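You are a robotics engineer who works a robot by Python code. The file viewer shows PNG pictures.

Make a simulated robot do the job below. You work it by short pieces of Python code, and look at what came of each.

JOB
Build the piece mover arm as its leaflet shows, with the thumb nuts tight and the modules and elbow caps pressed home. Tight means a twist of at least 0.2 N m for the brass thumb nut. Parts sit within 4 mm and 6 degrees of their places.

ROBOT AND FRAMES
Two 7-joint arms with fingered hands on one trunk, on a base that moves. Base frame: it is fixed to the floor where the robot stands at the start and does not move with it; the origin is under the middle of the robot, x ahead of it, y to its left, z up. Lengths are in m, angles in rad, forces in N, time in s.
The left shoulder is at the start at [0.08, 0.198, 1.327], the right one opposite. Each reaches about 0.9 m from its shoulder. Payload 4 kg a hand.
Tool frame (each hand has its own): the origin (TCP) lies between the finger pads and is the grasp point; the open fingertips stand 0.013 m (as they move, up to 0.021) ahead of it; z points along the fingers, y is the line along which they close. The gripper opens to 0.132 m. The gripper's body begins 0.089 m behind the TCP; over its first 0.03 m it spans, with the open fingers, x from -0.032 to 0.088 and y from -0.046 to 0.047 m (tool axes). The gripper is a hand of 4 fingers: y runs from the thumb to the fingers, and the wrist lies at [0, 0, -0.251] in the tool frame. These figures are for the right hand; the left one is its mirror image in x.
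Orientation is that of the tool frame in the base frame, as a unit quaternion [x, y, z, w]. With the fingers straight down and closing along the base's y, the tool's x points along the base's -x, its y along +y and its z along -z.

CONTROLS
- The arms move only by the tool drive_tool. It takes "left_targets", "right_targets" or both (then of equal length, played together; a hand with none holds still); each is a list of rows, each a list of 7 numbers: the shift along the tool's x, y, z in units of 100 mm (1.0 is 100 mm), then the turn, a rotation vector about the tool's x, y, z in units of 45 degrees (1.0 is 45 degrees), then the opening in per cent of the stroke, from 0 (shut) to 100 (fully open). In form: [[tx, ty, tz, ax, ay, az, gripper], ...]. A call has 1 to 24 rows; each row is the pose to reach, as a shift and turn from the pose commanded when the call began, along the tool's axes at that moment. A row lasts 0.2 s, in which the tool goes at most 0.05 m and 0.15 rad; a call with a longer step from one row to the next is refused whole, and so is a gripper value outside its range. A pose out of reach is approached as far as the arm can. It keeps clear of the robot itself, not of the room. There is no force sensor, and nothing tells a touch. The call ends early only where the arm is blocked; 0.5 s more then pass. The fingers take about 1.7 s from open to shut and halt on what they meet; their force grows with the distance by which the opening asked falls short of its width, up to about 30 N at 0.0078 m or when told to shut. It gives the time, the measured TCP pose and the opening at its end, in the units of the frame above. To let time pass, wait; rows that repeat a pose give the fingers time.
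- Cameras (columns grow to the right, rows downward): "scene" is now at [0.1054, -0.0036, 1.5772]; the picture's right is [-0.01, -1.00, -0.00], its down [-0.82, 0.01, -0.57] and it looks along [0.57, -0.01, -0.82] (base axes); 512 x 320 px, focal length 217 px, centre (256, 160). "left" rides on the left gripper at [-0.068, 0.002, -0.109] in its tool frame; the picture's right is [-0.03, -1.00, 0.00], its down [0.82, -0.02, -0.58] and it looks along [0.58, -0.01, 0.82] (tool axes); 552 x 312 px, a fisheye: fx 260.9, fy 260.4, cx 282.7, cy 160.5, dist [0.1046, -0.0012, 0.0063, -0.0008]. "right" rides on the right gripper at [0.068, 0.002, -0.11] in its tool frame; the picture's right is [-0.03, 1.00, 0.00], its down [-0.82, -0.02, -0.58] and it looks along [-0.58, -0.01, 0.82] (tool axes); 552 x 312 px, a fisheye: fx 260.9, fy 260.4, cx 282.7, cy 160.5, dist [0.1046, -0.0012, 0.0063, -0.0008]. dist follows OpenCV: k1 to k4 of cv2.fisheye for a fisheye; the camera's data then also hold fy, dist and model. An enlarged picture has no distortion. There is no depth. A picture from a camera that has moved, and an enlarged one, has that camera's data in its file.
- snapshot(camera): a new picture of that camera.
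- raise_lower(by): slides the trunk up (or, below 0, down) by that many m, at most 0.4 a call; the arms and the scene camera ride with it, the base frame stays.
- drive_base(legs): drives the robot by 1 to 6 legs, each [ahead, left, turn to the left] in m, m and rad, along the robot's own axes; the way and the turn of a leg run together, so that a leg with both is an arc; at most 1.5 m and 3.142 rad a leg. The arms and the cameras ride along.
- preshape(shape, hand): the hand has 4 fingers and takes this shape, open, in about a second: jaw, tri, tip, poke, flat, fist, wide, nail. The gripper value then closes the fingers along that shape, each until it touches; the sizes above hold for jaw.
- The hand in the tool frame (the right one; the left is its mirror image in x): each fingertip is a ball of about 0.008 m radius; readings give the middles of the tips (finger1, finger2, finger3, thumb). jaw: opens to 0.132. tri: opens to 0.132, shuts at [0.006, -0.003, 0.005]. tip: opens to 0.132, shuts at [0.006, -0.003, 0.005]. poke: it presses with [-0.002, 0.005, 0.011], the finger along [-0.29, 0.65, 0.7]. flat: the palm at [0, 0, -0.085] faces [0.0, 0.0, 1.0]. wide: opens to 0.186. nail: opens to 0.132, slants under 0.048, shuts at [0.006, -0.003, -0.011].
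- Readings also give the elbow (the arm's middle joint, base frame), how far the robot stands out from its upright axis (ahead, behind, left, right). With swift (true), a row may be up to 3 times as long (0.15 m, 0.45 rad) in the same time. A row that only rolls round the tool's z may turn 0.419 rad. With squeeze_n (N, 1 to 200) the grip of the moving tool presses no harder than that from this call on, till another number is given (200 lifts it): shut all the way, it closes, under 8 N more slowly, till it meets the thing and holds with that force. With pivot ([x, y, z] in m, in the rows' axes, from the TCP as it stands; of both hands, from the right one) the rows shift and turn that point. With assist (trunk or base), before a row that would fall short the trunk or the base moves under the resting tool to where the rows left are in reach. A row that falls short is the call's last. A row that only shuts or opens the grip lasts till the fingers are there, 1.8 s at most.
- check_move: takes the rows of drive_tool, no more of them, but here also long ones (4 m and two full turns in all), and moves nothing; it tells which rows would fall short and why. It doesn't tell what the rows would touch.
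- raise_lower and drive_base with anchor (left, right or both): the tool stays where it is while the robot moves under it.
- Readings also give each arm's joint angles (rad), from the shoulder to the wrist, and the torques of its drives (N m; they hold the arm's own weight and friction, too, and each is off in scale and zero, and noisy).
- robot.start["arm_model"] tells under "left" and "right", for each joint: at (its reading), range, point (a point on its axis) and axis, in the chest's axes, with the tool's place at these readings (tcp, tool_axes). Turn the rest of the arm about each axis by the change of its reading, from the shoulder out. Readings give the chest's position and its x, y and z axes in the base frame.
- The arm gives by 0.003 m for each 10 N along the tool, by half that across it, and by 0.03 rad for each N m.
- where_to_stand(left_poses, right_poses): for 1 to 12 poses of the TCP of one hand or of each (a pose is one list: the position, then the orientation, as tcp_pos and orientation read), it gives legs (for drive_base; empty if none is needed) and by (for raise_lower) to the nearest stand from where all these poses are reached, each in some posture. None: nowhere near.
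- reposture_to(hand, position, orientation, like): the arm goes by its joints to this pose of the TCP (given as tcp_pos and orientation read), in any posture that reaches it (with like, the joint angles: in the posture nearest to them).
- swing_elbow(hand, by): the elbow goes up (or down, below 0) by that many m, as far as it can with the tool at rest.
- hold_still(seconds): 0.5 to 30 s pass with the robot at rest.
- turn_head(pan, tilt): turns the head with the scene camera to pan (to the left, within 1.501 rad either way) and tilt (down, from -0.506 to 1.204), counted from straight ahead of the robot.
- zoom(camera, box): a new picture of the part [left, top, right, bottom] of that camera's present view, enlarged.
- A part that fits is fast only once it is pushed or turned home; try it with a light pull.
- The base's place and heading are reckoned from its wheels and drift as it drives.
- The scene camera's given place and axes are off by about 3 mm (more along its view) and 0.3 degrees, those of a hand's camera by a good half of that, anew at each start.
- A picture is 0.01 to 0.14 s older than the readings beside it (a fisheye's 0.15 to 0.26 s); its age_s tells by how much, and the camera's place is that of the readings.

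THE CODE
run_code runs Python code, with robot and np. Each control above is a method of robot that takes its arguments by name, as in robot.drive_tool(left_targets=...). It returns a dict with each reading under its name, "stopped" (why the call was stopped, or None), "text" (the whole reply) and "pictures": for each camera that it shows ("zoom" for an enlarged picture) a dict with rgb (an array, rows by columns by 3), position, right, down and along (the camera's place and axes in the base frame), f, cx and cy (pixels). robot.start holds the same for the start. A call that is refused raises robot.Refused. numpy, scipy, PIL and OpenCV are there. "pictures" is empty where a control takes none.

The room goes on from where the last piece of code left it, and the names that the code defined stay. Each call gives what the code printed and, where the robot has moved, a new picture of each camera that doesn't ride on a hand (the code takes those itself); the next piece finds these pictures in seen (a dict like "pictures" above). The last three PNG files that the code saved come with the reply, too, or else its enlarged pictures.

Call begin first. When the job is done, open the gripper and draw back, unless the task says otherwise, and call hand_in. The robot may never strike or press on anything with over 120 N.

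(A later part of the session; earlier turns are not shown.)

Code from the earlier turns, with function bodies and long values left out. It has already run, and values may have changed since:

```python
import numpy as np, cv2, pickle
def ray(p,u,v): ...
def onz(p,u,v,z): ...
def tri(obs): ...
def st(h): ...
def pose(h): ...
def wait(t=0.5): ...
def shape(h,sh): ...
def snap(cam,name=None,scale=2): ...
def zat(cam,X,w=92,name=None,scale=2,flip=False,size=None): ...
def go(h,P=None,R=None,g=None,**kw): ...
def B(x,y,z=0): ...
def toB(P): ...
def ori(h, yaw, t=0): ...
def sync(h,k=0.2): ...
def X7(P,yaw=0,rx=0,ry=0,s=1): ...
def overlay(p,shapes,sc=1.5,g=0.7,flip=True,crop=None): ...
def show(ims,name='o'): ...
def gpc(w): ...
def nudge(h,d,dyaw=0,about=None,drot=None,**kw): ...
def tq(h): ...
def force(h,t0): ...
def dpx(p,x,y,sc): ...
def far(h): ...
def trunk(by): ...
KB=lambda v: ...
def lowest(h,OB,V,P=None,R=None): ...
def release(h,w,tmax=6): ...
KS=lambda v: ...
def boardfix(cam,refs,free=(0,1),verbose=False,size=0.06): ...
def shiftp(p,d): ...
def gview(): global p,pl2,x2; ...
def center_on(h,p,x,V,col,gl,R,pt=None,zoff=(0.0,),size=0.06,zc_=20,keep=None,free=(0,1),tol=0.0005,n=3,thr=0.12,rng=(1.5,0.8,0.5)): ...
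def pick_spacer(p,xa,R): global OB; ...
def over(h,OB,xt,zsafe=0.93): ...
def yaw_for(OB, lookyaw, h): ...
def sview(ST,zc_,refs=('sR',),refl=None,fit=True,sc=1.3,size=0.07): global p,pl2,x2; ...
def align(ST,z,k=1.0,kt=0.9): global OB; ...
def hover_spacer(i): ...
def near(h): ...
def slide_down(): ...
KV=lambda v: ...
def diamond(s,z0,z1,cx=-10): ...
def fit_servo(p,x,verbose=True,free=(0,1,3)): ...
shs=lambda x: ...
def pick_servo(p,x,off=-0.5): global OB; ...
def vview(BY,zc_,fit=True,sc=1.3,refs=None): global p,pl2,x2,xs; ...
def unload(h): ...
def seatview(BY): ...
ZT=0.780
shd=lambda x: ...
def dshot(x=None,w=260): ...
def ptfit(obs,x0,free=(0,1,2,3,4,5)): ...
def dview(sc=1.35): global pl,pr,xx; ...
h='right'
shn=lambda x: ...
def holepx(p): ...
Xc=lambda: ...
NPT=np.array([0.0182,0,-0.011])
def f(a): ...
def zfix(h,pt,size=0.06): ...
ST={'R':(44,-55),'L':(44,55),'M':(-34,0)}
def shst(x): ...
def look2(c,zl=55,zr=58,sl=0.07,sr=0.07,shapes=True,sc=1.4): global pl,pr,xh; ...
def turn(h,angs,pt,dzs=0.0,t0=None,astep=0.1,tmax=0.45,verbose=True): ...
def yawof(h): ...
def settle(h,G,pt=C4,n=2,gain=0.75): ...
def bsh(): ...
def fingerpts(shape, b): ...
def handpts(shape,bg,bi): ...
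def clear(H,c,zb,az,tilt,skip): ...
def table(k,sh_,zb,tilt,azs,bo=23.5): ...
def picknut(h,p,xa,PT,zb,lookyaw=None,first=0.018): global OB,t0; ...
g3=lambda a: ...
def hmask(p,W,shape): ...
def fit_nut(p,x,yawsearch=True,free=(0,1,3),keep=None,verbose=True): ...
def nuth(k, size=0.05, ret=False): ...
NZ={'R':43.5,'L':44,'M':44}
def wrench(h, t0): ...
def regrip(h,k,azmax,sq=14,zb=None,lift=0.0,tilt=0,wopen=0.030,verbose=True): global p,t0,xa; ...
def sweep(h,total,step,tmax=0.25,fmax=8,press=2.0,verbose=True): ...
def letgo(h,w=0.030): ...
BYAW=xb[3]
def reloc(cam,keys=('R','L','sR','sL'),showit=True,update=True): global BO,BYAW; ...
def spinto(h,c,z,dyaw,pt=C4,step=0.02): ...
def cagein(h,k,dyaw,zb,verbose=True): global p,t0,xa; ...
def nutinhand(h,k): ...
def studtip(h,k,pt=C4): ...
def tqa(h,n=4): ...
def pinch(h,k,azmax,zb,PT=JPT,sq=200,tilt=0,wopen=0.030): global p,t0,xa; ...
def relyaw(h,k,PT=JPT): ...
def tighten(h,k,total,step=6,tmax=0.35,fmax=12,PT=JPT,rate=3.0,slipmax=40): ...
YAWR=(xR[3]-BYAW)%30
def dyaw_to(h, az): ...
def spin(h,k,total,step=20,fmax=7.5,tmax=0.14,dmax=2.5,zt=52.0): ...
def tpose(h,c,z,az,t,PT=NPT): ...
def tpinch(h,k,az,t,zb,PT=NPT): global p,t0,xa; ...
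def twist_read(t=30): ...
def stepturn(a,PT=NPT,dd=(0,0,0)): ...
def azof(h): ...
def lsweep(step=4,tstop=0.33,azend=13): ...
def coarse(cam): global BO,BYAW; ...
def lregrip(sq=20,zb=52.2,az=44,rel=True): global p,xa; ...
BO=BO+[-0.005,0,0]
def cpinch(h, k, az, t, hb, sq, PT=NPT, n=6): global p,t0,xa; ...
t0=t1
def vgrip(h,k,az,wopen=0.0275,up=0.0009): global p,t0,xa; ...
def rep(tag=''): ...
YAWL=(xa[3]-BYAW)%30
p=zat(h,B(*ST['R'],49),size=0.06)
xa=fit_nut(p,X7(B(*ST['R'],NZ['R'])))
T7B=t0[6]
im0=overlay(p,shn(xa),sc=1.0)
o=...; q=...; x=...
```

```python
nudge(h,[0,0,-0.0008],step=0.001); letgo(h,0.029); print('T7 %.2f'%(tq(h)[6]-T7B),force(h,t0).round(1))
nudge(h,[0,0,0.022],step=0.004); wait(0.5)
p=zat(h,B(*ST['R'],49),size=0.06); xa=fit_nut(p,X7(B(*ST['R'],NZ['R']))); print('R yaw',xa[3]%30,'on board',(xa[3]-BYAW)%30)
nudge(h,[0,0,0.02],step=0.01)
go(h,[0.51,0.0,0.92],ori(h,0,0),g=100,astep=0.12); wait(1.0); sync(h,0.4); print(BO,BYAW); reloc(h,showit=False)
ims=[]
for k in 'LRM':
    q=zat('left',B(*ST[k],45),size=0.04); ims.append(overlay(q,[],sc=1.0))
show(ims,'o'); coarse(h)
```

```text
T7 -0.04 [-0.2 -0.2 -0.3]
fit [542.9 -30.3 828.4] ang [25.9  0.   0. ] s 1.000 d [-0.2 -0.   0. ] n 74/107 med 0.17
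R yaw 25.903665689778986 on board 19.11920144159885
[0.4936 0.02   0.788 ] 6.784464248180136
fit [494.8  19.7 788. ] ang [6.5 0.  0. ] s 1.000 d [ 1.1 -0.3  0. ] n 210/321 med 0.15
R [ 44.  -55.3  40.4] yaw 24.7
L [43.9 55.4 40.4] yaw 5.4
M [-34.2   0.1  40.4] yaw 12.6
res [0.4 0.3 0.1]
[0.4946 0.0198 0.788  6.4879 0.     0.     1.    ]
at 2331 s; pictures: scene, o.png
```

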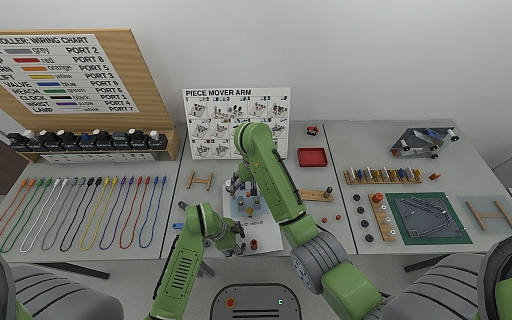

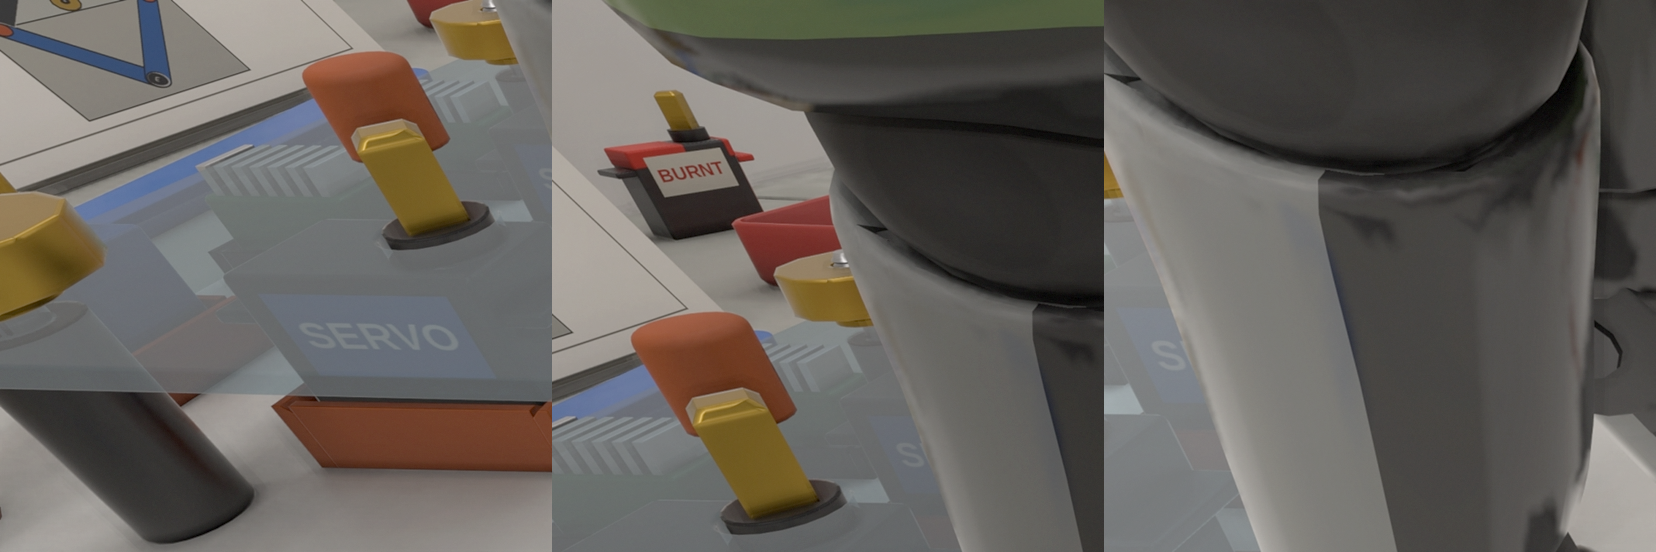

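```python
nudge('left',[0,0,0.012],step=0.004); nudge('left',[0,0.02,0.09],step=0.02)
go('left',[0.455,0.20,0.895],ori('left',-90+BYAW,25),g=100,step=0.03); wait(0.8); sync('left',0.4); st('left')
K='M'; go(h,g=gpc(0.029))
spinto(h,ST['M'],90,202+BYAW-yawof(h),pt=NPT); sync(h,0.3); spinto(h,ST['M'],72,0,pt=NPT,step=0.01); st(h)
def vstroke(az0,azend,tstop=0.40,sq=200):
    global T7B
    vgrip(h,K,az0,wopen=0.029,up=0.0012); T7B=t0[6]
    go(h,g=0,squeeze_n=4); wait(2.0)
    go(h,g=0,squeeze_n=sq); wait(1.2); T7,T,Ft,q,x,o=rep('full'); hit=False
    while azof(h)%360>azend+1.5:
        stepturn(min(4,azof(h)%360-azend),dd=np.r_[(pose(h)[1].apply([np.clip(0.0003*(o[0]-18.2),-0.0004,0.0004),0,0]))[:2],0]); T7,T,Ft,q,x,o=rep()
        if min(T,T7)>tstop or np.abs(Ft).max()>8 or abs(o[0]-18.2)>3: hit=True; break
    return hit,q,x
hit,q,x=vstroke(202,158)
show([overlay(q,shn(x),sc=1.0),overlay(zat('left',B(*ST['M'],47),size=0.09),[],sc=1.0)],'o')
```

```text
left t=2335.8 [0.4544 0.2    0.8938] z [ 0.0493 -0.422  -0.9052] yaw 96.5 w 0.1314 q [ 0.339 -0.473  0.88   1.569  2.431  2.744 -1.211]
right t=2346.8 [0.4455 0.0092 0.8496] z [ 0.0026 -0.0036 -1.    ] yaw -151.4 w 0.0283 q [-0.592 -0.564  1.379  0.895  2.412  2.115 -2.204]
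[ 0.1  0.  -0.1]
[ 0.   0.1 -0.4]
z 38.4 lag [ 1.2 -0.6 -1.5] F [-0.1  0.1 -1.1]
z 39.1 lag [-0.7 -0.3  0.2] F [ 0.2  0.4 -3.1]
e [ 0.4  0.3 -2.6] F [ 0.1  0.3 -0.2] nut yaw 12.5 free T7 0.13
full az -158 T7 0.15 T 0.10 [-0.4  2.9 -1.8] nut x 19.0 yaw 12.5 [18.3, 17.5, -11.4] [19.0, -15.8, -10.2]
 az -162 T7 0.20 T 0.17 [ 1.2  1.8 -1.7] nut x 18.3 yaw 9.3 [18.3, 17.5, -11.4] [19.0, -15.8, -10.2]
 az -166 T7 0.24 T 0.17 [ 0.4  3.6 -1.6] nut x 18.4 yaw 7.9 [18.3, 17.5, -11.4] [18.2, -16.3, -10.8]
 az -170 T7 0.25 T 0.19 [ 0.8  3.2 -1.7] nut x 18.4 yaw 3.5 [18.3, 17.5, -11.4] [18.2, -16.3, -10.8]
 az -174 T7 0.25 T 0.19 [ 0.7  3.1 -0.4] nut x 18.3 yaw 1.2 [18.3, 17.5, -11.4] [18.3, -14.5, -11.2]
 az -178 T7 0.22 T 0.19 [ 1.4  1.5 -0.9] nut x 18.1 yaw 26.1 [18.3, 17.5, -11.4] [18.3, -14.5, -11.2]
 az -182 T7 0.25 T 0.19 [ 1.1  3.1 -0.9] nut x 18.1 yaw 22.0 [18.3, 17.5, -11.4] [18.3, -14.5, -11.2]
 az -186 T7 0.27 T 0.20 [ 1.   3.8 -0.6] nut x 18.3 yaw 19.2 [18.3, 17.5, -11.4] [17.9, -16.6, -11.4]
 az 170 T7 0.29 T 0.23 [ 1.6  3.1 -0.4] nut x 18.1 yaw 16.3 [18.3, 17.5, -11.4] [16.9, -14.4, -11.1]
 az 166 T7 0.28 T 0.24 [-0.1  2.3 -0.5] nut x 18.0 yaw 8.6 [18.3, 17.5, -11.4] [16.9, -14.4, -11.1]
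 az 162 T7 0.31 T 0.26 [-0.4  2.5  0.7] nut x 18.4 yaw 8.0 [18.3, 17.5, -11.4] [16.9, -14.4, -11.1]
 az 158 T7 0.38 T 0.30 [ 0.6  4.2 -0. ] nut x 18.2 yaw 4.4 [18.3, 17.5, -11.4] [17.8, -15.8, -11.3]
at 2377 s; pictures: scene, o.png
```

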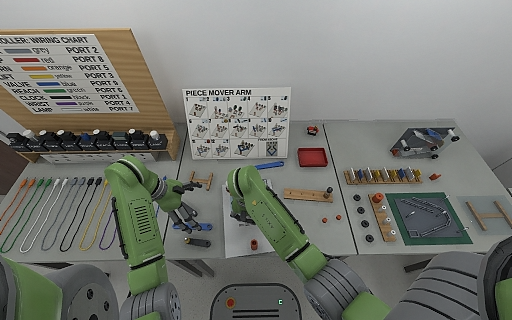

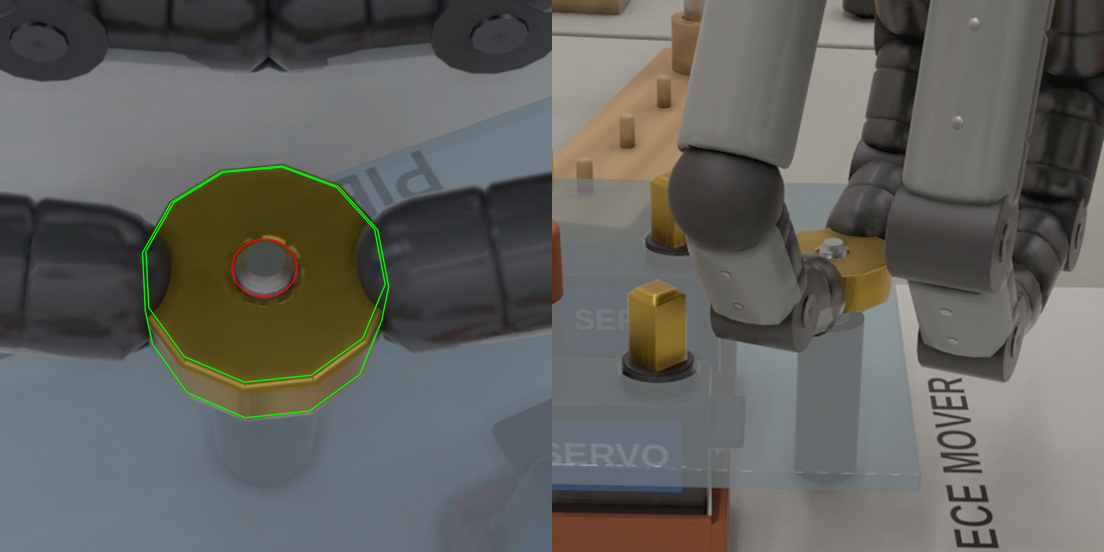

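```python
letgo(h,0.029); print('T7 %.2f'%(tq(h)[6]-T7B)); nudge(h,[0,0,0.02],step=0.005)
spinto(h,ST['M'],72,44,pt=NPT)
hit,q,x=vstroke(202,158,tstop=0.39)
letgo(h,0.029); print('T7 %.2f'%(tq(h)[6]-T7B)); nudge(h,[0,0,0.022],step=0.005); wait(0.5)
p=zat(h,B(*ST['M'],49),size=0.06); xa=fit_nut(p,X7(B(*ST['M'],NZ['M']))); print(toB(xa[:3]).round(1))
nudge(h,[0,0,0.03],step=0.01)
spinto(h,(10,-20),140,-(azof(h)%360)-BYAW,pt=NPT); sync(h,0.3); go(h,g=100); wait(1.0); coarse(h); reloc(h,showit=False)
show([overlay(zat('left',B(*ST[k],45),size=0.05),[],sc=1.0) for k in 'LRM'],'o')
```

```text
T7 -0.03
[-0.   0.1  0.2]
[ 0.2  0.3 -0.5]
z 38.8 lag [-0.2 -0.  -0.4] F [ 0.3 -0.1 -1.3]
z 38.3 lag [-0.3 -0.5  0.1] F [ 0.1 -0.  -2.6]
e [ 0.1 -0.4 -2.1] F [ 0.1  0.1 -0.6] nut yaw 5.9 free T7 0.12
full az -158 T7 0.14 T 0.09 [-0.7  2.9 -2.1] nut x 18.5 yaw 8.1 [18.2, 14.9, -12.1] [20.4, -11.1, -12.0]
 az -162 T7 0.07 T 0.04 [-1.7  1.7 -2.2] nut x 17.5 yaw 8.6 [18.2, 14.9, -12.1] [16.5, -12.5, -10.5]
 az -166 T7 0.08 T 0.09 [-0.1 -0.3  0.2] nut x 18.3 yaw 2.7 [18.2, 14.9, -12.1] [17.7, -12.5, -12.5]
 az -170 T7 0.19 T 0.20 [-0.7 -0.3 -1.3] nut x 18.6 yaw 1.3 [18.2, 14.9, -12.1] [17.1, -11.2, -10.7]
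 az -174 T7 0.05 T 0.02 [-1.8  1.8 -0.5] nut x 17.6 yaw 19.9 [18.2, 14.9, -12.1] [18.0, -13.0, -11.5]
 az -178 T7 0.04 T 0.01 [-2.   1.4  0.7] nut x 18.8 yaw 15.6 [18.2, 14.9, -12.1] [18.0, -11.8, -10.3]
 az -182 T7 0.08 T 0.04 [-1.2  2.4 -0.2] nut x 18.1 yaw 13.7 [18.2, 14.9, -12.1] [18.4, -11.4, -11.4]
 az -186 T7 0.14 T 0.11 [-1.3  1.6  0.4] nut x 18.6 yaw 9.3 [17.9, 16.3, -10.6] [18.2, -13.4, -10.8]
 az 170 T7 0.07 T 0.05 [-1.2  1.2  0.6] nut x 18.2 yaw 6.4 [17.3, 15.9, -11.8] [17.1, -12.5, -11.3]
 az 166 T7 0.04 T 0.06 [-0.1 -1.3 -0.9] nut x 18.8 yaw 4.7 [17.3, 15.9, -11.8] [17.1, -12.5, -11.3]
 az 162 T7 0.19 T 0.18 [-1.   0.3 -1.8] nut x 18.7 yaw 5.1 [17.3, 15.9, -11.8] [17.1, -12.5, -11.3]
 az 158 T7 0.07 T 0.03 [-0.6  2.3 -1.3] nut x 19.0 yaw 26.5 [17.3, 15.9, -11.8] [17.1, -12.5, -11.3]
T7 0.03
fit [458.9  15.9 828.4] ang [28.1  0.   0. ] s 1.000 d [-0.1  0.1  0. ] n 63/107 med 0.22
[-35.9   0.2  40.4]
R [ 43.6 -55.5  40.4] yaw 25.8
L [43.3 55.  40.4] yaw 4.2
M [-34.7  -0.2  40.4] yaw 25.2
res [0.3 0.1 0.1]
[0.4939 0.0195 0.788  6.5725 0.     0.     1.    ]
fit [494.   19.4 788. ] ang [6.6 0.  0. ] s 1.000 d [ 0.1 -0.2  0. ] n 212/326 med 0.15
at 2425 s; pictures: scene, o.png
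```

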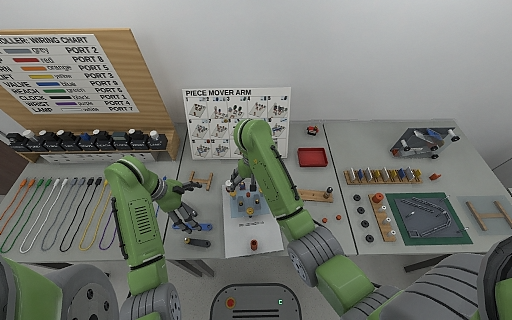

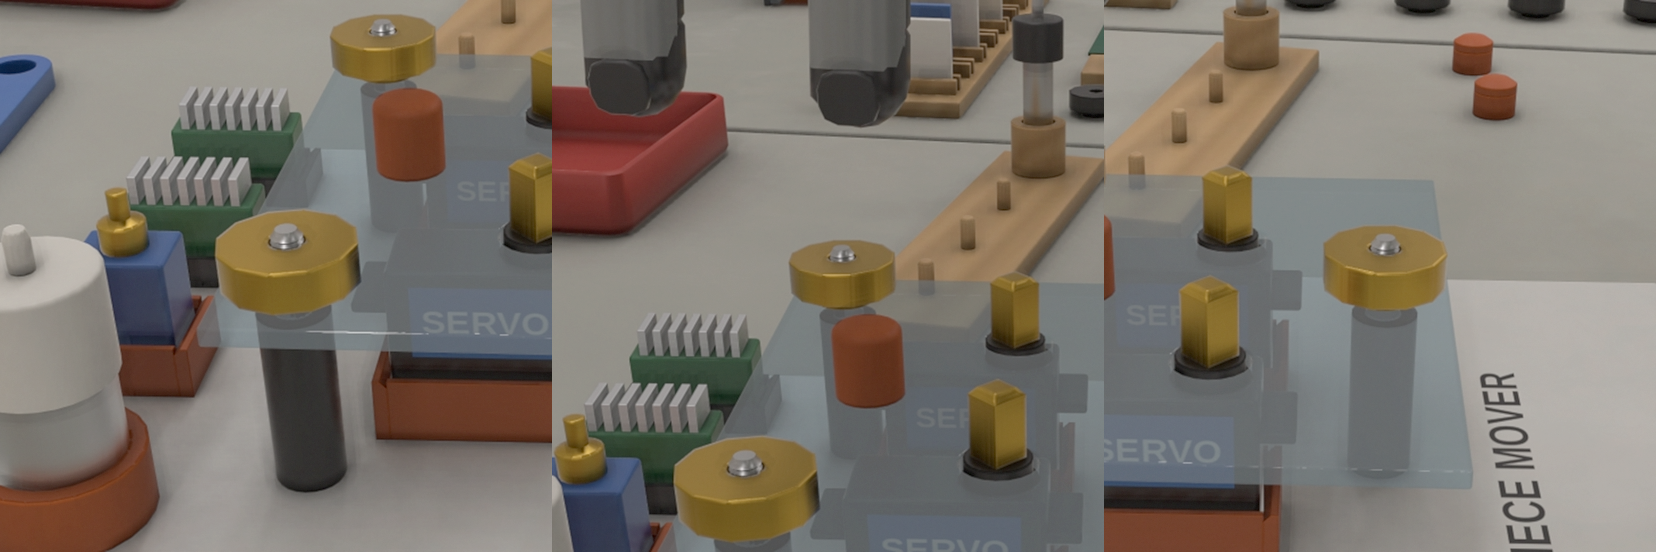

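```python
go(h,g=gpc(0.029))
spinto(h,ST['M'],90,186+BYAW-yawof(h),pt=NPT); sync(h,0.3); spinto(h,ST['M'],72,0,pt=NPT,step=0.01)
vgrip(h,K,186,wopen=0.029,up=0.0012); T7B=t0[6]
go(h,g=0,squeeze_n=4); wait(2.0); rep('light')
go(h,g=0,squeeze_n=200); wait(1.2); T7,T,Ft,q,x,o=rep('full')
for i in range(8):
    stepturn(3,dd=np.r_[(pose(h)[1].apply([np.clip(0.0003*(o[0]-18.2),-0.0004,0.0004),0,0]))[:2],0]); T7,T,Ft,q,x,o=rep()
    if min(T,T7)>0.38 or np.abs(Ft).max()>8 or abs(o[0]-18.2)>3: break
show([overlay(q,shn(x),sc=1.0),overlay(zat('left',B(*ST['M'],47),size=0.07),[],sc=1.0)],'o')
```

```text
[-0.1 -0.1  0.2]
[ 0.1  0.  -0.3]
z 40.8 lag [1.2 0.5 0.9] F [ 0.  -0.  -0.2]
z 40.5 lag [1.2 1.  1.6] F [-0.1  0.2 -0.4]
z 38.6 lag [ 0.3 -0.2  0.7] F [ 0.1  0.2 -2.8]
e [-0.3  0.2 -1.8] F [-0.   0.5 -1.2] nut yaw 24.7 free T7 0.11
light az -174 T7 0.09 T 0.07 [0.3 0.8 1.9] nut x 18.3 yaw 13.6 [18.2, 15.6, -10.4] [18.3, -15.0, -10.6]
full az -174 T7 0.13 T 0.09 [-0.9  2.1  0.1] nut x 18.4 yaw 14.0 [18.5, 14.5, -12.1] [20.6, -13.0, -11.0]
 az -177 T7 0.04 T 0.02 [-1.   1.  -1.9] nut x 17.9 yaw 10.2 [18.5, 14.5, -12.1] [19.4, -13.0, -11.4]
 az -180 T7 0.15 T 0.11 [-1.7  2.1 -1.7] nut x 18.1 yaw 6.9 [18.5, 14.5, -12.1] [19.4, -13.0, -11.4]
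 az -183 T7 0.09 T 0.08 [-0.9  0.6 -0.5] nut x 17.9 yaw 5.1 [18.5, 14.5, -12.1] [19.4, -13.0, -11.4]
 az -186 T7 0.10 T 0.10 [-1.  -0.1  0.2] nut x 18.2 yaw 0.0 [18.5, 14.5, -12.1] [19.4, -13.0, -11.4]
 az 171 T7 0.07 T 0.06 [-1.2  0.5 -1.5] nut x 18.5 yaw 29.0 [18.5, 14.5, -12.1] [19.4, -13.0, -11.4]
 az 168 T7 0.07 T 0.08 [-0.5 -0.7 -0.1] nut x 18.3 yaw 25.9 [18.5, 14.5, -12.1] [19.4, -13.0, -11.4]
 az 165 T7 0.10 T 0.09 [-0.8  0.5  0.4] nut x 18.5 yaw 22.2 [18.5, 14.5, -12.1] [19.4, -13.0, -11.4]
 az 162 T7 0.18 T 0.12 [-1.2  3.1 -0.1] nut x 18.5 yaw 19.5 [18.5, 14.5, -12.1] [19.4, -13.1, -9.9]
at 2460 s; pictures: scene, o.png
```

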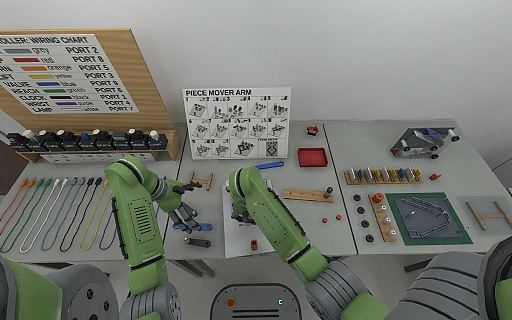

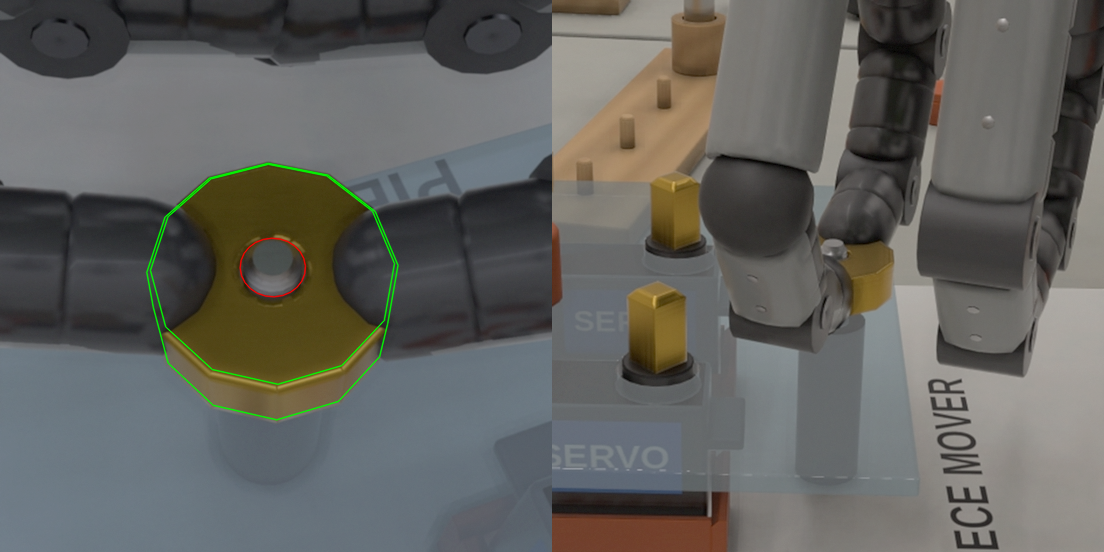

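```python
a=zat('left',B(-15,10,45),size=0.07)
letgo(h,0.029); nudge(h,[0,0,0.03],step=0.005); wait(0.5)
b=zat('left',B(-15,10,45),size=0.07)
p=zat(h,B(*ST['M'],49),size=0.06); xa=fit_nut(p,X7(B(*ST['M'],NZ['M']))); print(toB(xa[:3]).round(1))
show([overlay(a,[],sc=1.5),overlay(b,[],sc=1.5)],'o')
```

```text
fit [459.4  15.9 828.4] ang [19.5  0.   0. ] s 1.000 d [0. 0. 0.] n 99/108 med 0.10
[-34.8   0.5  40.4]
at 2465 s; pictures: scene, o.png
```

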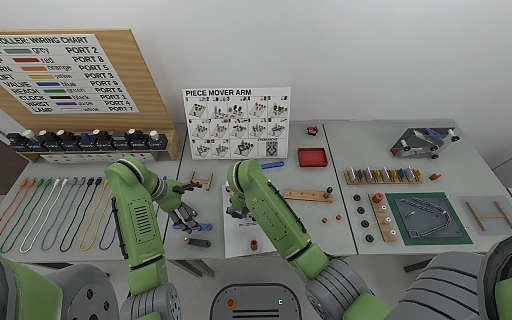

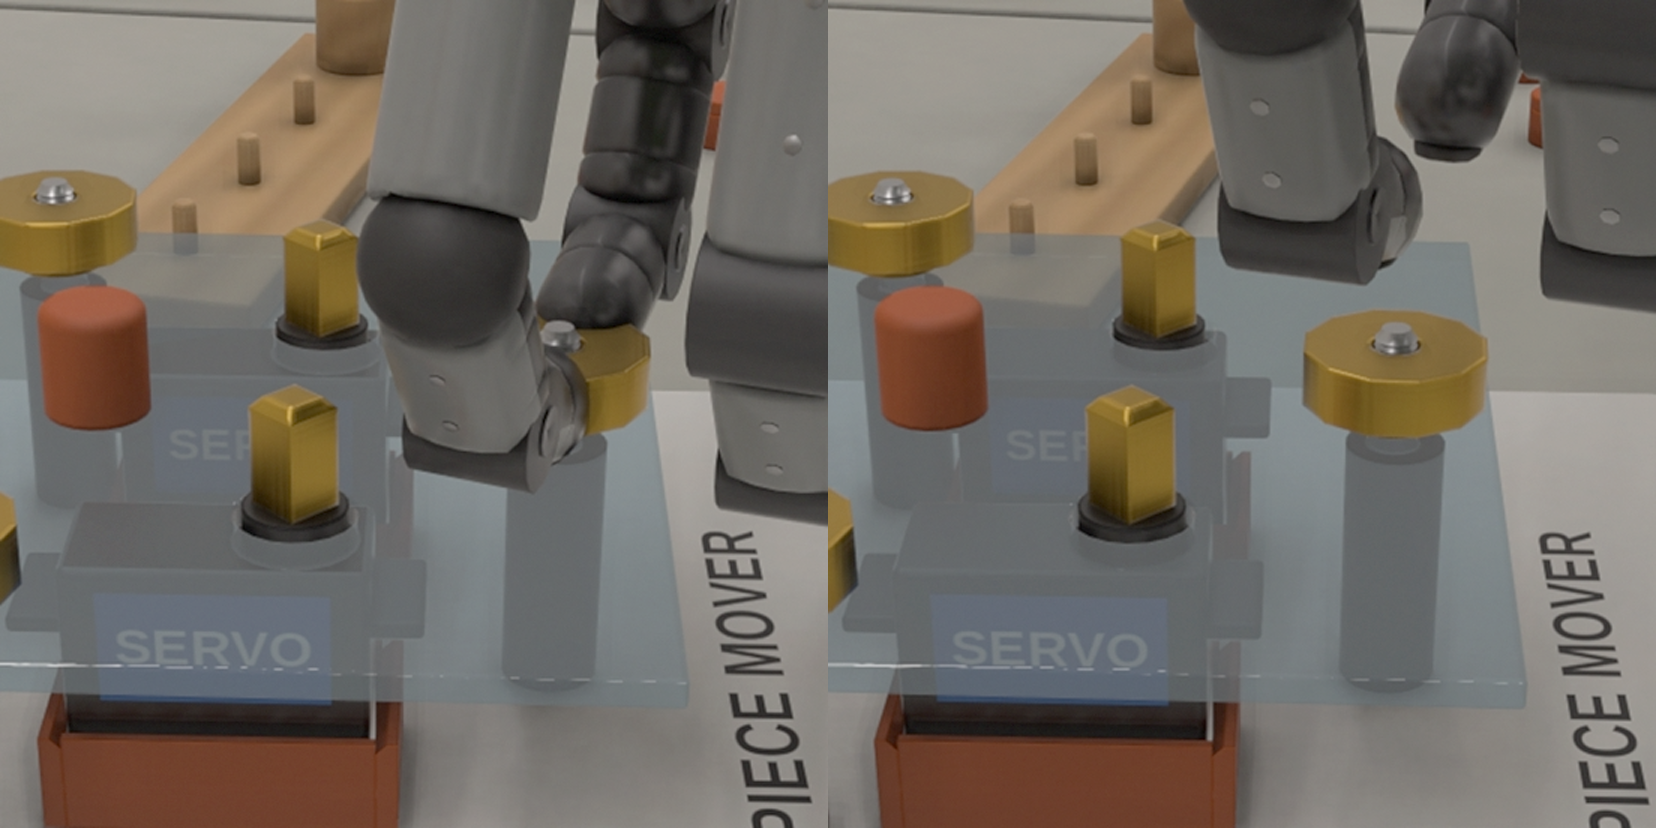

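```python
spinto(h,ST['M'],72,196-azof(h)%360,pt=NPT,step=0.01)
vgrip(h,K,196,wopen=0.029,up=0.0021); T7B=t0[6]
go(h,g=0,squeeze_n=4); wait(2.0); rep('light')
go(h,g=0,squeeze_n=200); wait(1.2); T7,T,Ft,q,x,o=rep('full')
for i in range(10):
    stepturn(3,dd=np.r_[(pose(h)[1].apply([np.clip(0.0003*(o[0]-18.2),-0.0004,0.0004),0,0]))[:2],0]); T7,T,Ft,q,x,o=rep()
    if min(T,T7)>0.38 or np.abs(Ft).max()>8 or abs(o[0]-18.2)>3: break
show([overlay(q,shn(x),sc=1.2),overlay(zat('left',B(-15,10,45),size=0.07),[],sc=1.2)],'o')
```

```text
[-0.   0.  -0.1]
[-0.1 -0.1 -0.4]
z 38.9 lag [ 0.4 -0.1 -0.4] F [-0.   0.  -0.4]
z 38.0 lag [-0.3  0.9 -0.3] F [-0.  -0.1 -0.6]
z 37.7 lag [-0.5 -0.4  0.4] F [ 0.1 -0.  -2.6]
e [-0.3  0.2 -2. ] F [-0.1 -0.2  0. ] nut yaw 15.3 free T7 0.1
light az -164 T7 0.15 T 0.12 [-0.7  1.8  0.8] nut x 18.3 yaw 18.3 [18.4, 14.3, -11.5] [17.7, -14.9, -10.9]
full az -164 T7 0.22 T 0.16 [-1.8  3.4 -0.8] nut x 18.3 yaw 18.1 [17.6, 14.2, -12.1] [18.6, -13.1, -11.0]
 az -167 T7 0.19 T 0.11 [-1.3  4.5 -1.2] nut x 18.1 yaw 16.4 [17.6, 14.2, -12.1] [18.6, -13.1, -11.0]
 az -169 T7 0.30 T 0.24 [-2.7  3.1 -2. ] nut x 18.2 yaw 16.7 [17.6, 14.2, -12.1] [18.6, -13.1, -11.0]
 az -172 T7 0.23 T 0.16 [-2.2  3.7 -0.7] nut x 18.7 yaw 7.6 [17.6, 14.2, -12.1] [18.6, -13.1, -11.0]
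 az -175 T7 0.17 T 0.11 [-1.6  3.  -1.2] nut x 18.4 yaw 8.4 [17.6, 14.2, -12.1] [18.6, -13.1, -11.0]
 az -178 T7 0.22 T 0.16 [ 0.2  3.5 -1.3] nut x 18.2 yaw 7.7 [17.6, 14.2, -12.1] [18.6, -13.1, -11.0]
 az -181 T7 0.31 T 0.27 [ 0.9  2.3 -1.3] nut x 18.2 yaw 6.7 [17.6, 14.2, -12.1] [18.6, -13.1, -11.0]
 az -184 T7 0.41 T 0.34 [ 0.4  3.9 -2. ] nut x 18.2 yaw 6.7 [17.6, 14.2, -12.1] [18.6, -13.1, -11.0]
 az 173 T7 0.53 T 0.47 [ 0.4  3.1 -1.8] nut x 18.3 yaw 6.1 [17.6, 14.2, -12.1] [18.6, -13.1, -11.0]
at 2490 s; pictures: scene, o.png
```

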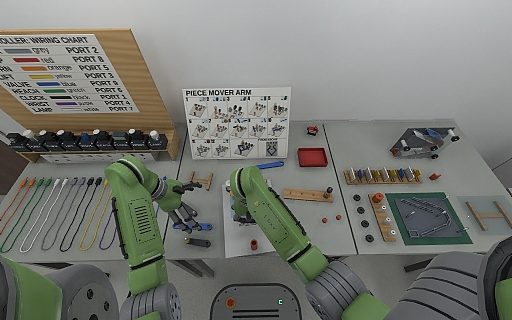

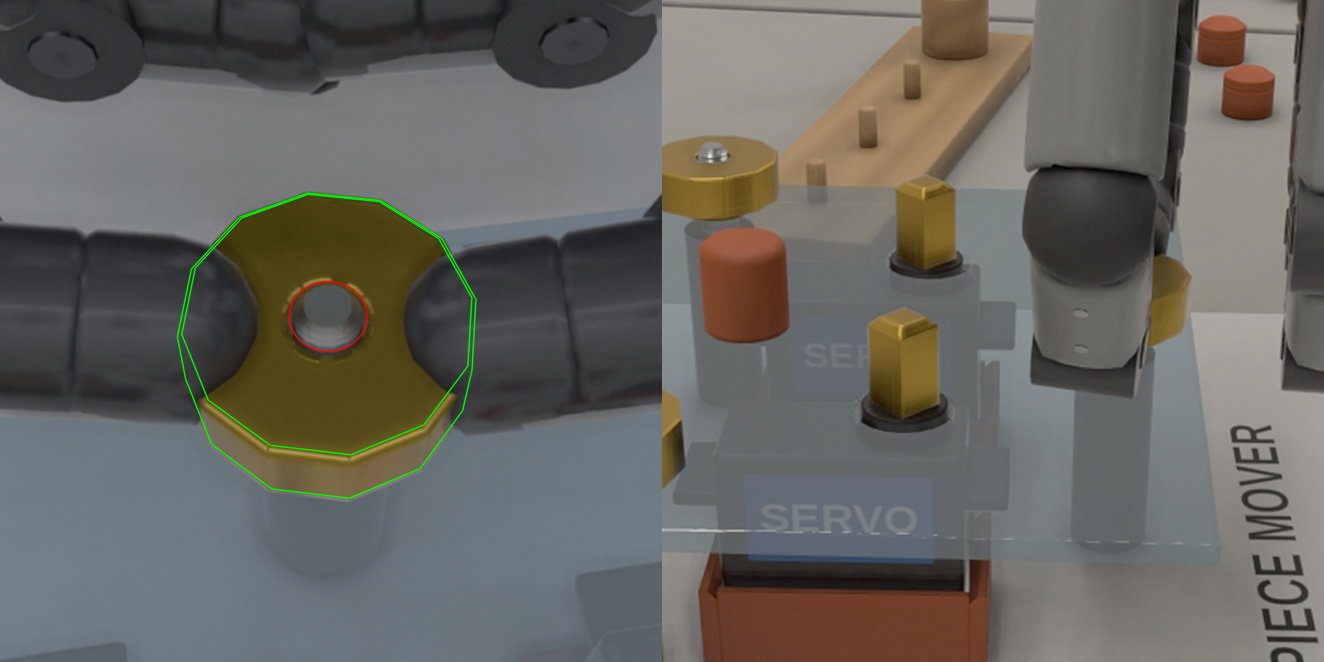

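```python
letgo(h,0.029); nudge(h,[0,0,0.025],step=0.005); wait(0.5)
p=zat(h,B(*ST['M'],49),size=0.06); xa=fit_nut(p,X7(B(*ST['M'],NZ['M']))); print(toB(xa[:3]).round(1)); YAWM=(xa[3]-BYAW)%30
nudge(h,[0,0,0.02],step=0.01); K='R'
spinto(h,ST['R'],90,-20-azof(h)%360,pt=NPT); sync(h,0.3); spinto(h,ST['R'],72,0,pt=NPT,step=0.01)
vgrip(h,K,-20,wopen=0.029,up=0.0016); T7B=t0[6]
go(h,g=0,squeeze_n=4); wait(2.0); rep('light')
go(h,g=0,squeeze_n=200); wait(1.2); T7,T,Ft,q,x,o=rep('full')
for i in range(12):
    stepturn(3,dd=np.r_[(pose(h)[1].apply([np.clip(0.0003*(o[0]-18.2),-0.0004,0.0004),0,0]))[:2],0]); T7,T,Ft,q,x,o=rep()
    if min(T,T7)>0.42 or np.abs(Ft).max()>8 or abs(o[0]-18.2)>3: break
show([overlay(q,shn(x),sc=1.2),overlay(zat('left',B(*ST['R'],45),size=0.07),[],sc=1.2)],'o')
```

```text
fit [459.5  15.9 828.4] ang [2. 0. 0.] s 1.000 d [ 0.1 -0.   0. ] n 97/106 med 0.13
[-34.7   0.5  40.4]
[-0.1 -0.   0.2]
[ 0.8  0.7 -0.9]
z 39.0 lag [ 0.9  0.5 -0.2] F [ 0.1  0.  -0.1]
z 38.5 lag [0.8 0.1 0.3] F [-0.  -0.2 -0.7]
z 38.7 lag [-0.3  1.   1.5] F [-0.1 -0.  -2.3]
e [ 0.2  0.2 -2. ] F [-0.   0.  -0.1] nut yaw 25.1 free T7 0.14
light az -20 T7 -0.03 T -0.04 [-0.4  0.4  1. ] nut x 17.9 yaw 27.4 [18.6, 18.8, -11.1] [19.1, -17.8, -11.1]
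full az -20 T7 0.01 T -0.05 [-0.7  3.2 -1.1] nut x 17.6 yaw 0.7 [18.3, 17.8, -11.1] [20.8, -15.9, -11.2]
 az -23 T7 0.17 T 0.11 [-0.6  3.5 -2.1] nut x 18.2 yaw 26.2 [18.3, 17.8, -11.1] [20.8, -15.9, -11.2]
 az -25 T7 0.23 T 0.17 [ 0.3  3.4 -1.9] nut x 18.1 yaw 24.8 [18.3, 17.8, -11.1] [20.8, -15.9, -11.2]
 az -28 T7 0.32 T 0.27 [ 0.3  2.7 -2. ] nut x 17.7 yaw 20.1 [18.3, 17.8, -11.1] [20.8, -15.9, -11.2]
 az -31 T7 0.40 T 0.34 [-0.3  3.2 -2.4] nut x 18.4 yaw 23.8 [18.3, 17.8, -11.1] [19.5, -15.9, -11.3]
 az -34 T7 0.42 T 0.37 [ 0.6  2.8 -3.2] nut x 18.4 yaw 22.5 [18.3, 17.8, -11.1] [19.5, -15.9, -11.3]
 az -37 T7 0.42 T 0.37 [ 0.8  2.9 -3. ] nut x 18.6 yaw 19.8 [18.3, 17.8, -11.1] [19.5, -15.9, -11.3]
 az -40 T7 0.31 T 0.25 [-0.7  3.1 -2.4] nut x 17.8 yaw 17.9 [18.3, 17.8, -11.1] [17.7, -16.6, -10.9]
 az -43 T7 0.39 T 0.33 [ 0.4  3.3 -0.8] nut x 17.6 yaw 16.6 [18.3, 17.8, -11.1] [17.7, -16.9, -11.3]
 az -46 T7 0.46 T 0.42 [ 0.7  2.  -1.2] nut x 18.0 yaw 14.6 [18.3, 17.8, -11.1] [17.7, -16.9, -11.3]
at 2530 s; pictures: scene, o.png
```

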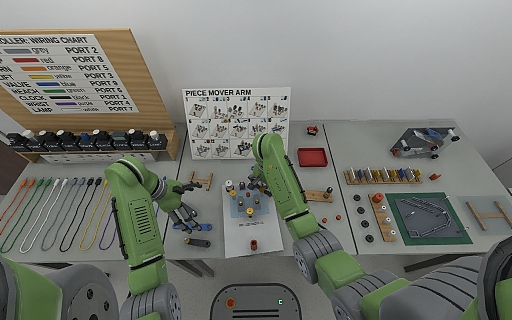

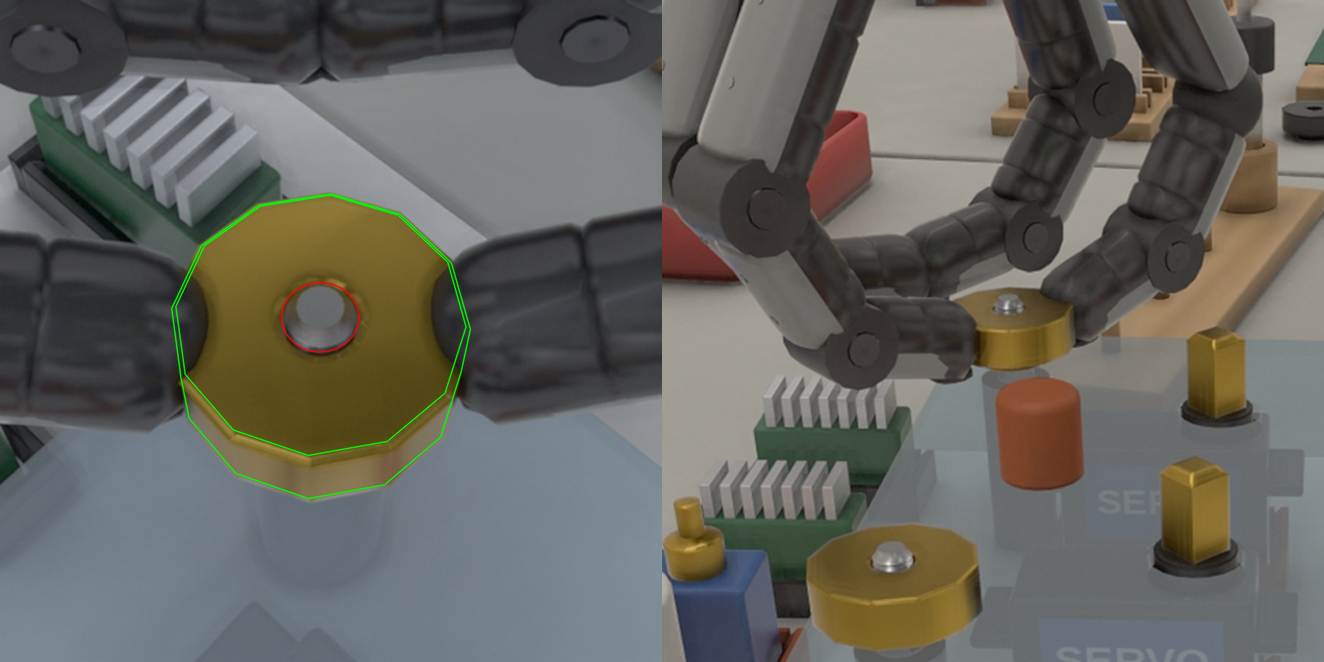

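```python
letgo(h,0.029); nudge(h,[0,0,0.025],step=0.005); wait(0.5)
p=zat(h,B(*ST['R'],49),size=0.06); xa=fit_nut(p,X7(B(*ST['R'],NZ['R']))); YAWR=(xa[3]-BYAW)%30; print(YAWR,YAWL,YAWM)
nudge(h,[0,0,0.05],step=0.015); shape(h,'jaw')
go(h,[0.50,-0.14,0.915],ori(h,90+BYAW,15),g=100,astep=0.12,squeeze_n=200); wait(0.6); sync(h,0.4); st(h)
h='left'; shape(h,'nail'); go(h,g=gpc(0.04))
c=np.array([0.4915,0.254,ZT]); R=ori(h,-124); go(h,c+R.apply([0.015,0,0])+[0,0,0.085],R,step=0.02,astep=0.1); wait(0.8); sync(h,0.4); st(h)
pr=snap(h,'l',2)
q=zat(h,c+[0,0,0.008],size=0.11); show(overlay(q,[],sc=1.8),'o')
```

```text
fit [543.5 -29.2 828.4] ang [16.1  0.   0. ] s 1.000 d [-0.3 -0.   0. ] n 68/106 med 0.12
9.538435608852923 27.439012055573087 25.415292891504677
right t=2542.0 [ 0.5006 -0.1388  0.9156] z [-0.0305  0.2607 -0.9649] yaw 96.6 w 0.1321 q [ 0.028 -0.464  1.248  1.155  2.386  2.573 -1.079]
left t=2548.5 [0.4825 0.2418 0.8655] z [-0.0008  0.0018 -1.    ] yaw 56.1 w 0.0394 q [ 0.12  -0.447  0.981  1.381  2.182  2.468 -1.672]
at 2549 s; pictures: scene, l.png, o.png
```

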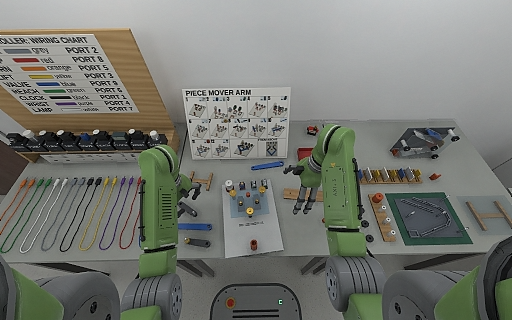

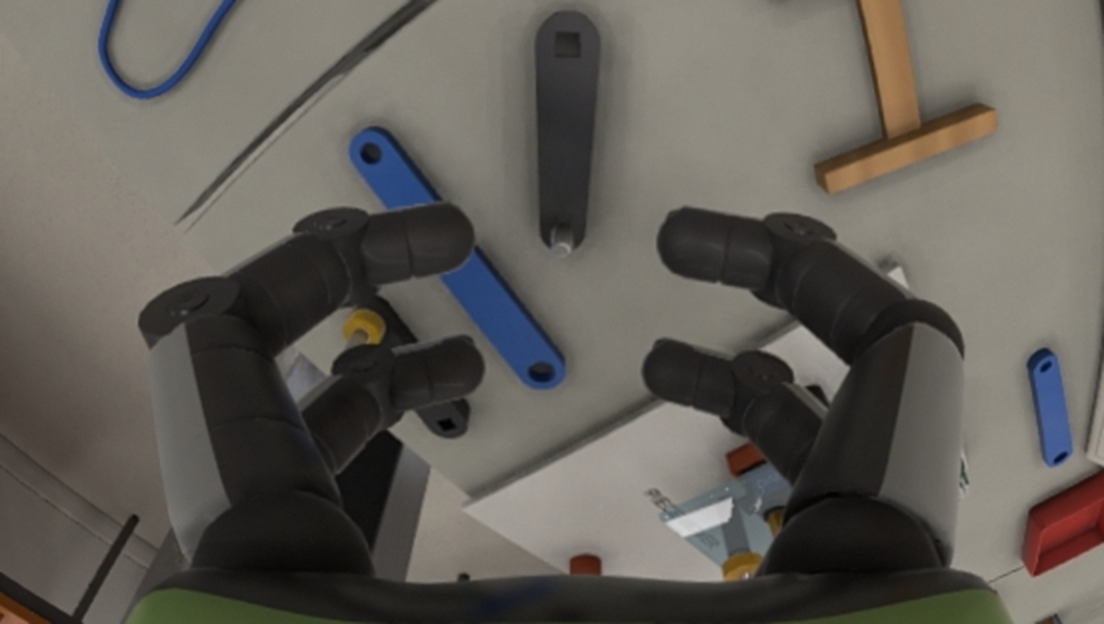

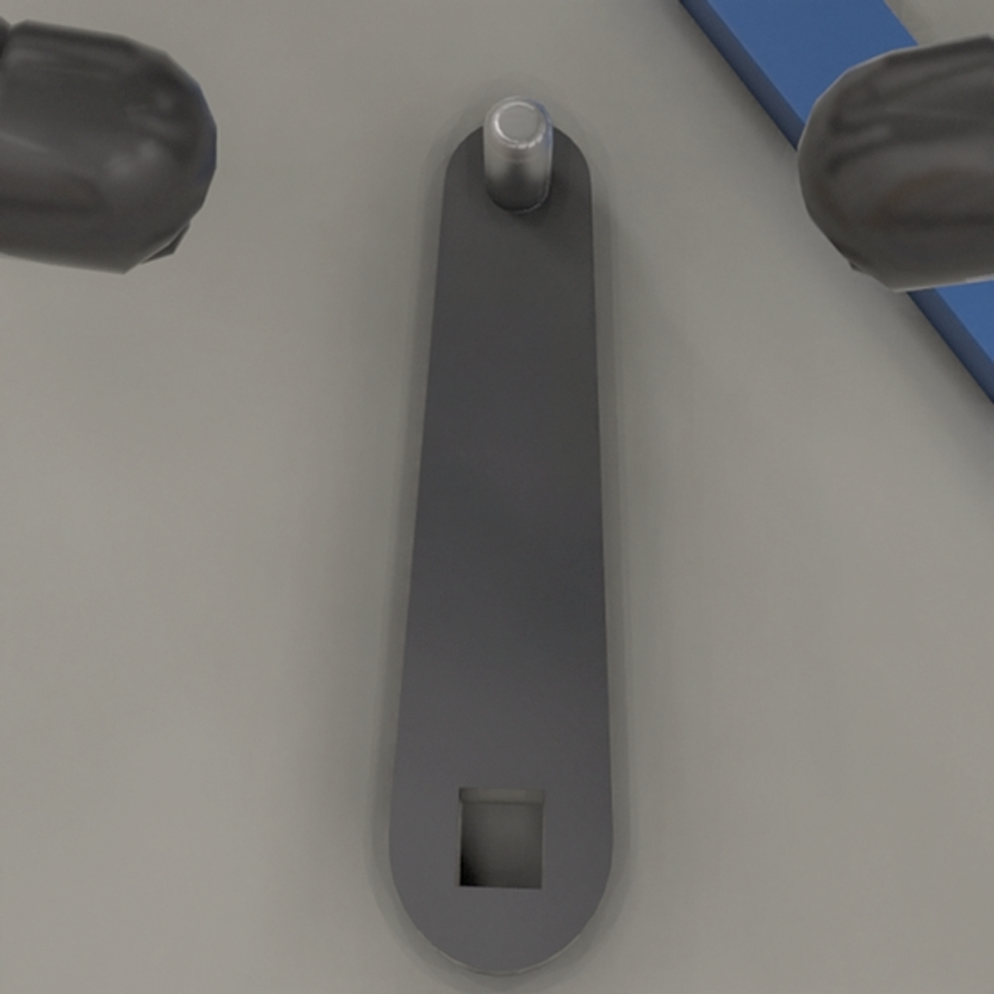

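```python
qa=q
R2=ori(h,-34,15); go(h,c+np.array([-0.045,0.03,0.075]),R2,step=0.02,astep=0.12); wait(0.8); st(h)
qb=zat(h,c+[0,0,0.01],size=0.11); show(overlay(qb,[],sc=1.8),'o')
```

```text
left t=2552.6 [0.4471 0.2838 0.8553] z [ 0.2156 -0.1477 -0.9652] yaw 145.9 w 0.0394 q [ 0.45  -0.456  0.595  1.827  2.531  2.309 -0.246]
at 2553 s; pictures: scene, o.png
```

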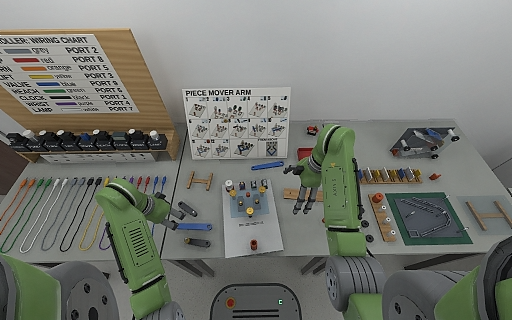

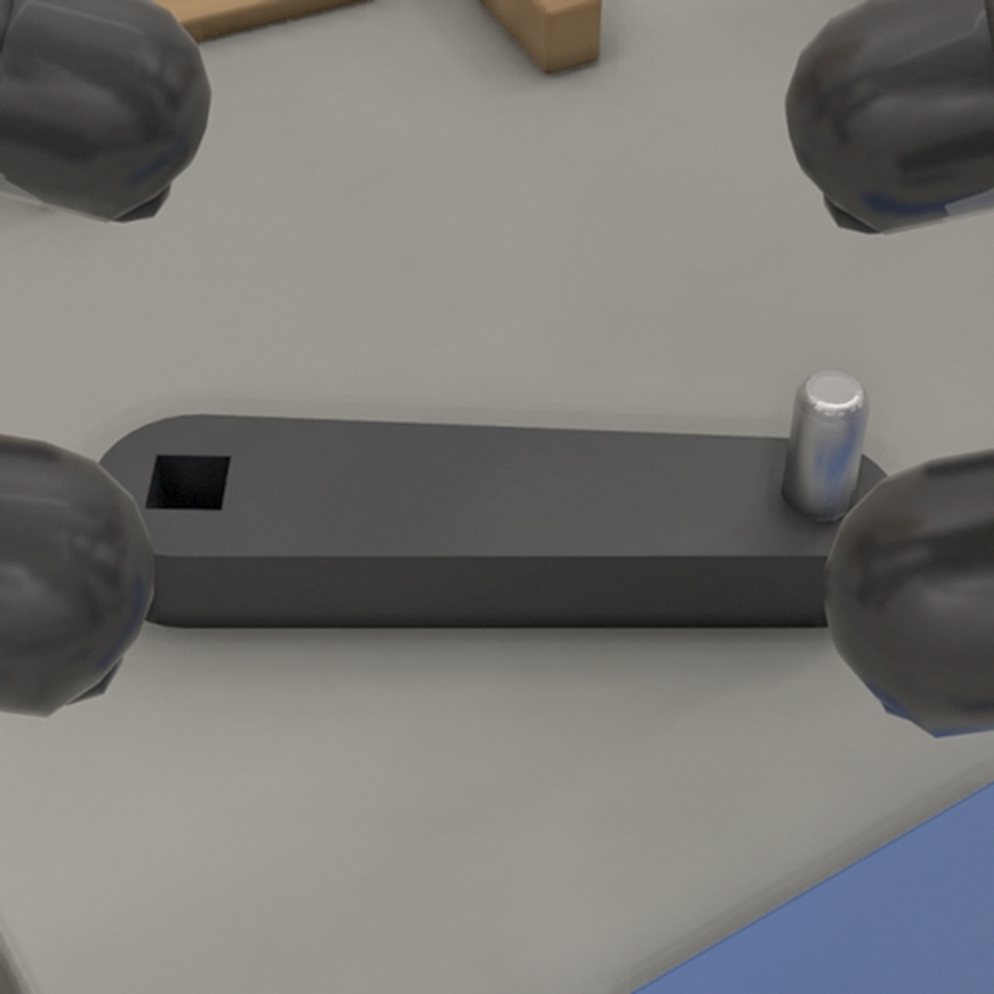

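```python
def T2(a,b): 
    X,e=tri([dpx(qa,*a,1.8),dpx(qb,*b,1.8)]); return X,e
# hole corners: view a has the pin at the top; view b has the pin at the right
cs=[T2((458,787),(230,456)),T2((546,790),(222,510)),T2((541,889),(146,509)),T2((460,886),(156,455))]
for X,e in cs: print(((X-[0,0,ZT])*1000).round(1),e)
Xh=np.mean([c_[0] for c_ in cs],0); Xp,e=T2((519,124),(834,388)); print('hole',((Xh-[0,0,ZT])*1000).round(1),'pin',((Xp-[0,0,ZT])*1000).round(1),e,'len',np.linalg.norm((Xp-Xh)[:2])*1000,'az',np.degrees(np.arctan2(*(Xp-Xh)[1::-1])))
a_=onz(*dpx(qb,500,627,1.8),ZT); o_,d_=ray(*dpx(qb,500,556,1.8)); t_=((a_-o_)[:2]@d_[:2])/(d_[:2]@d_[:2]); print('thick',((o_+t_*d_)[2]-ZT)*1000)
z=ZT+0.010
for nm,(u1,v1,u2,v2) in {'w hole':(390,838,612,840),'w pin':(443,183,592,185),'hole w':(459,836,543,839),'hole l':(502,788,500,888)}.items(): print(nm,np.linalg.norm(onz(*dpx(qa,u1,v1,1.8),z)-onz(*dpx(qa,u2,v2,1.8),z))*1000)
print('pin d',np.linalg.norm(onz(*dpx(qa,484,135,1.8),z+0.013)-onz(*dpx(qa,553,135,1.8),z+0.013))*1000)
```

```text
[511.5 277.7  11.7] [0.51, 0.51]
[504.2 282.6  12. ] [0.67, 0.67]
[509.3 289.4  11.5] [0.66, 0.66]
[515.8 285.   12.1] [0.63, 0.63]
hole [510.2 283.7  11.9] pin [471.  225.7  28.1] [0.73, 0.73] len 69.9792149611119 az -124.12216186375146
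thick 11.709266199774637
w hole 22.002421254219694
w pin 18.435995361365336
hole w 8.333398725464676
hole l 8.667873508168615
pin d 8.09608389575307
at 2553 s; pictures: none, as the robot has not moved
```

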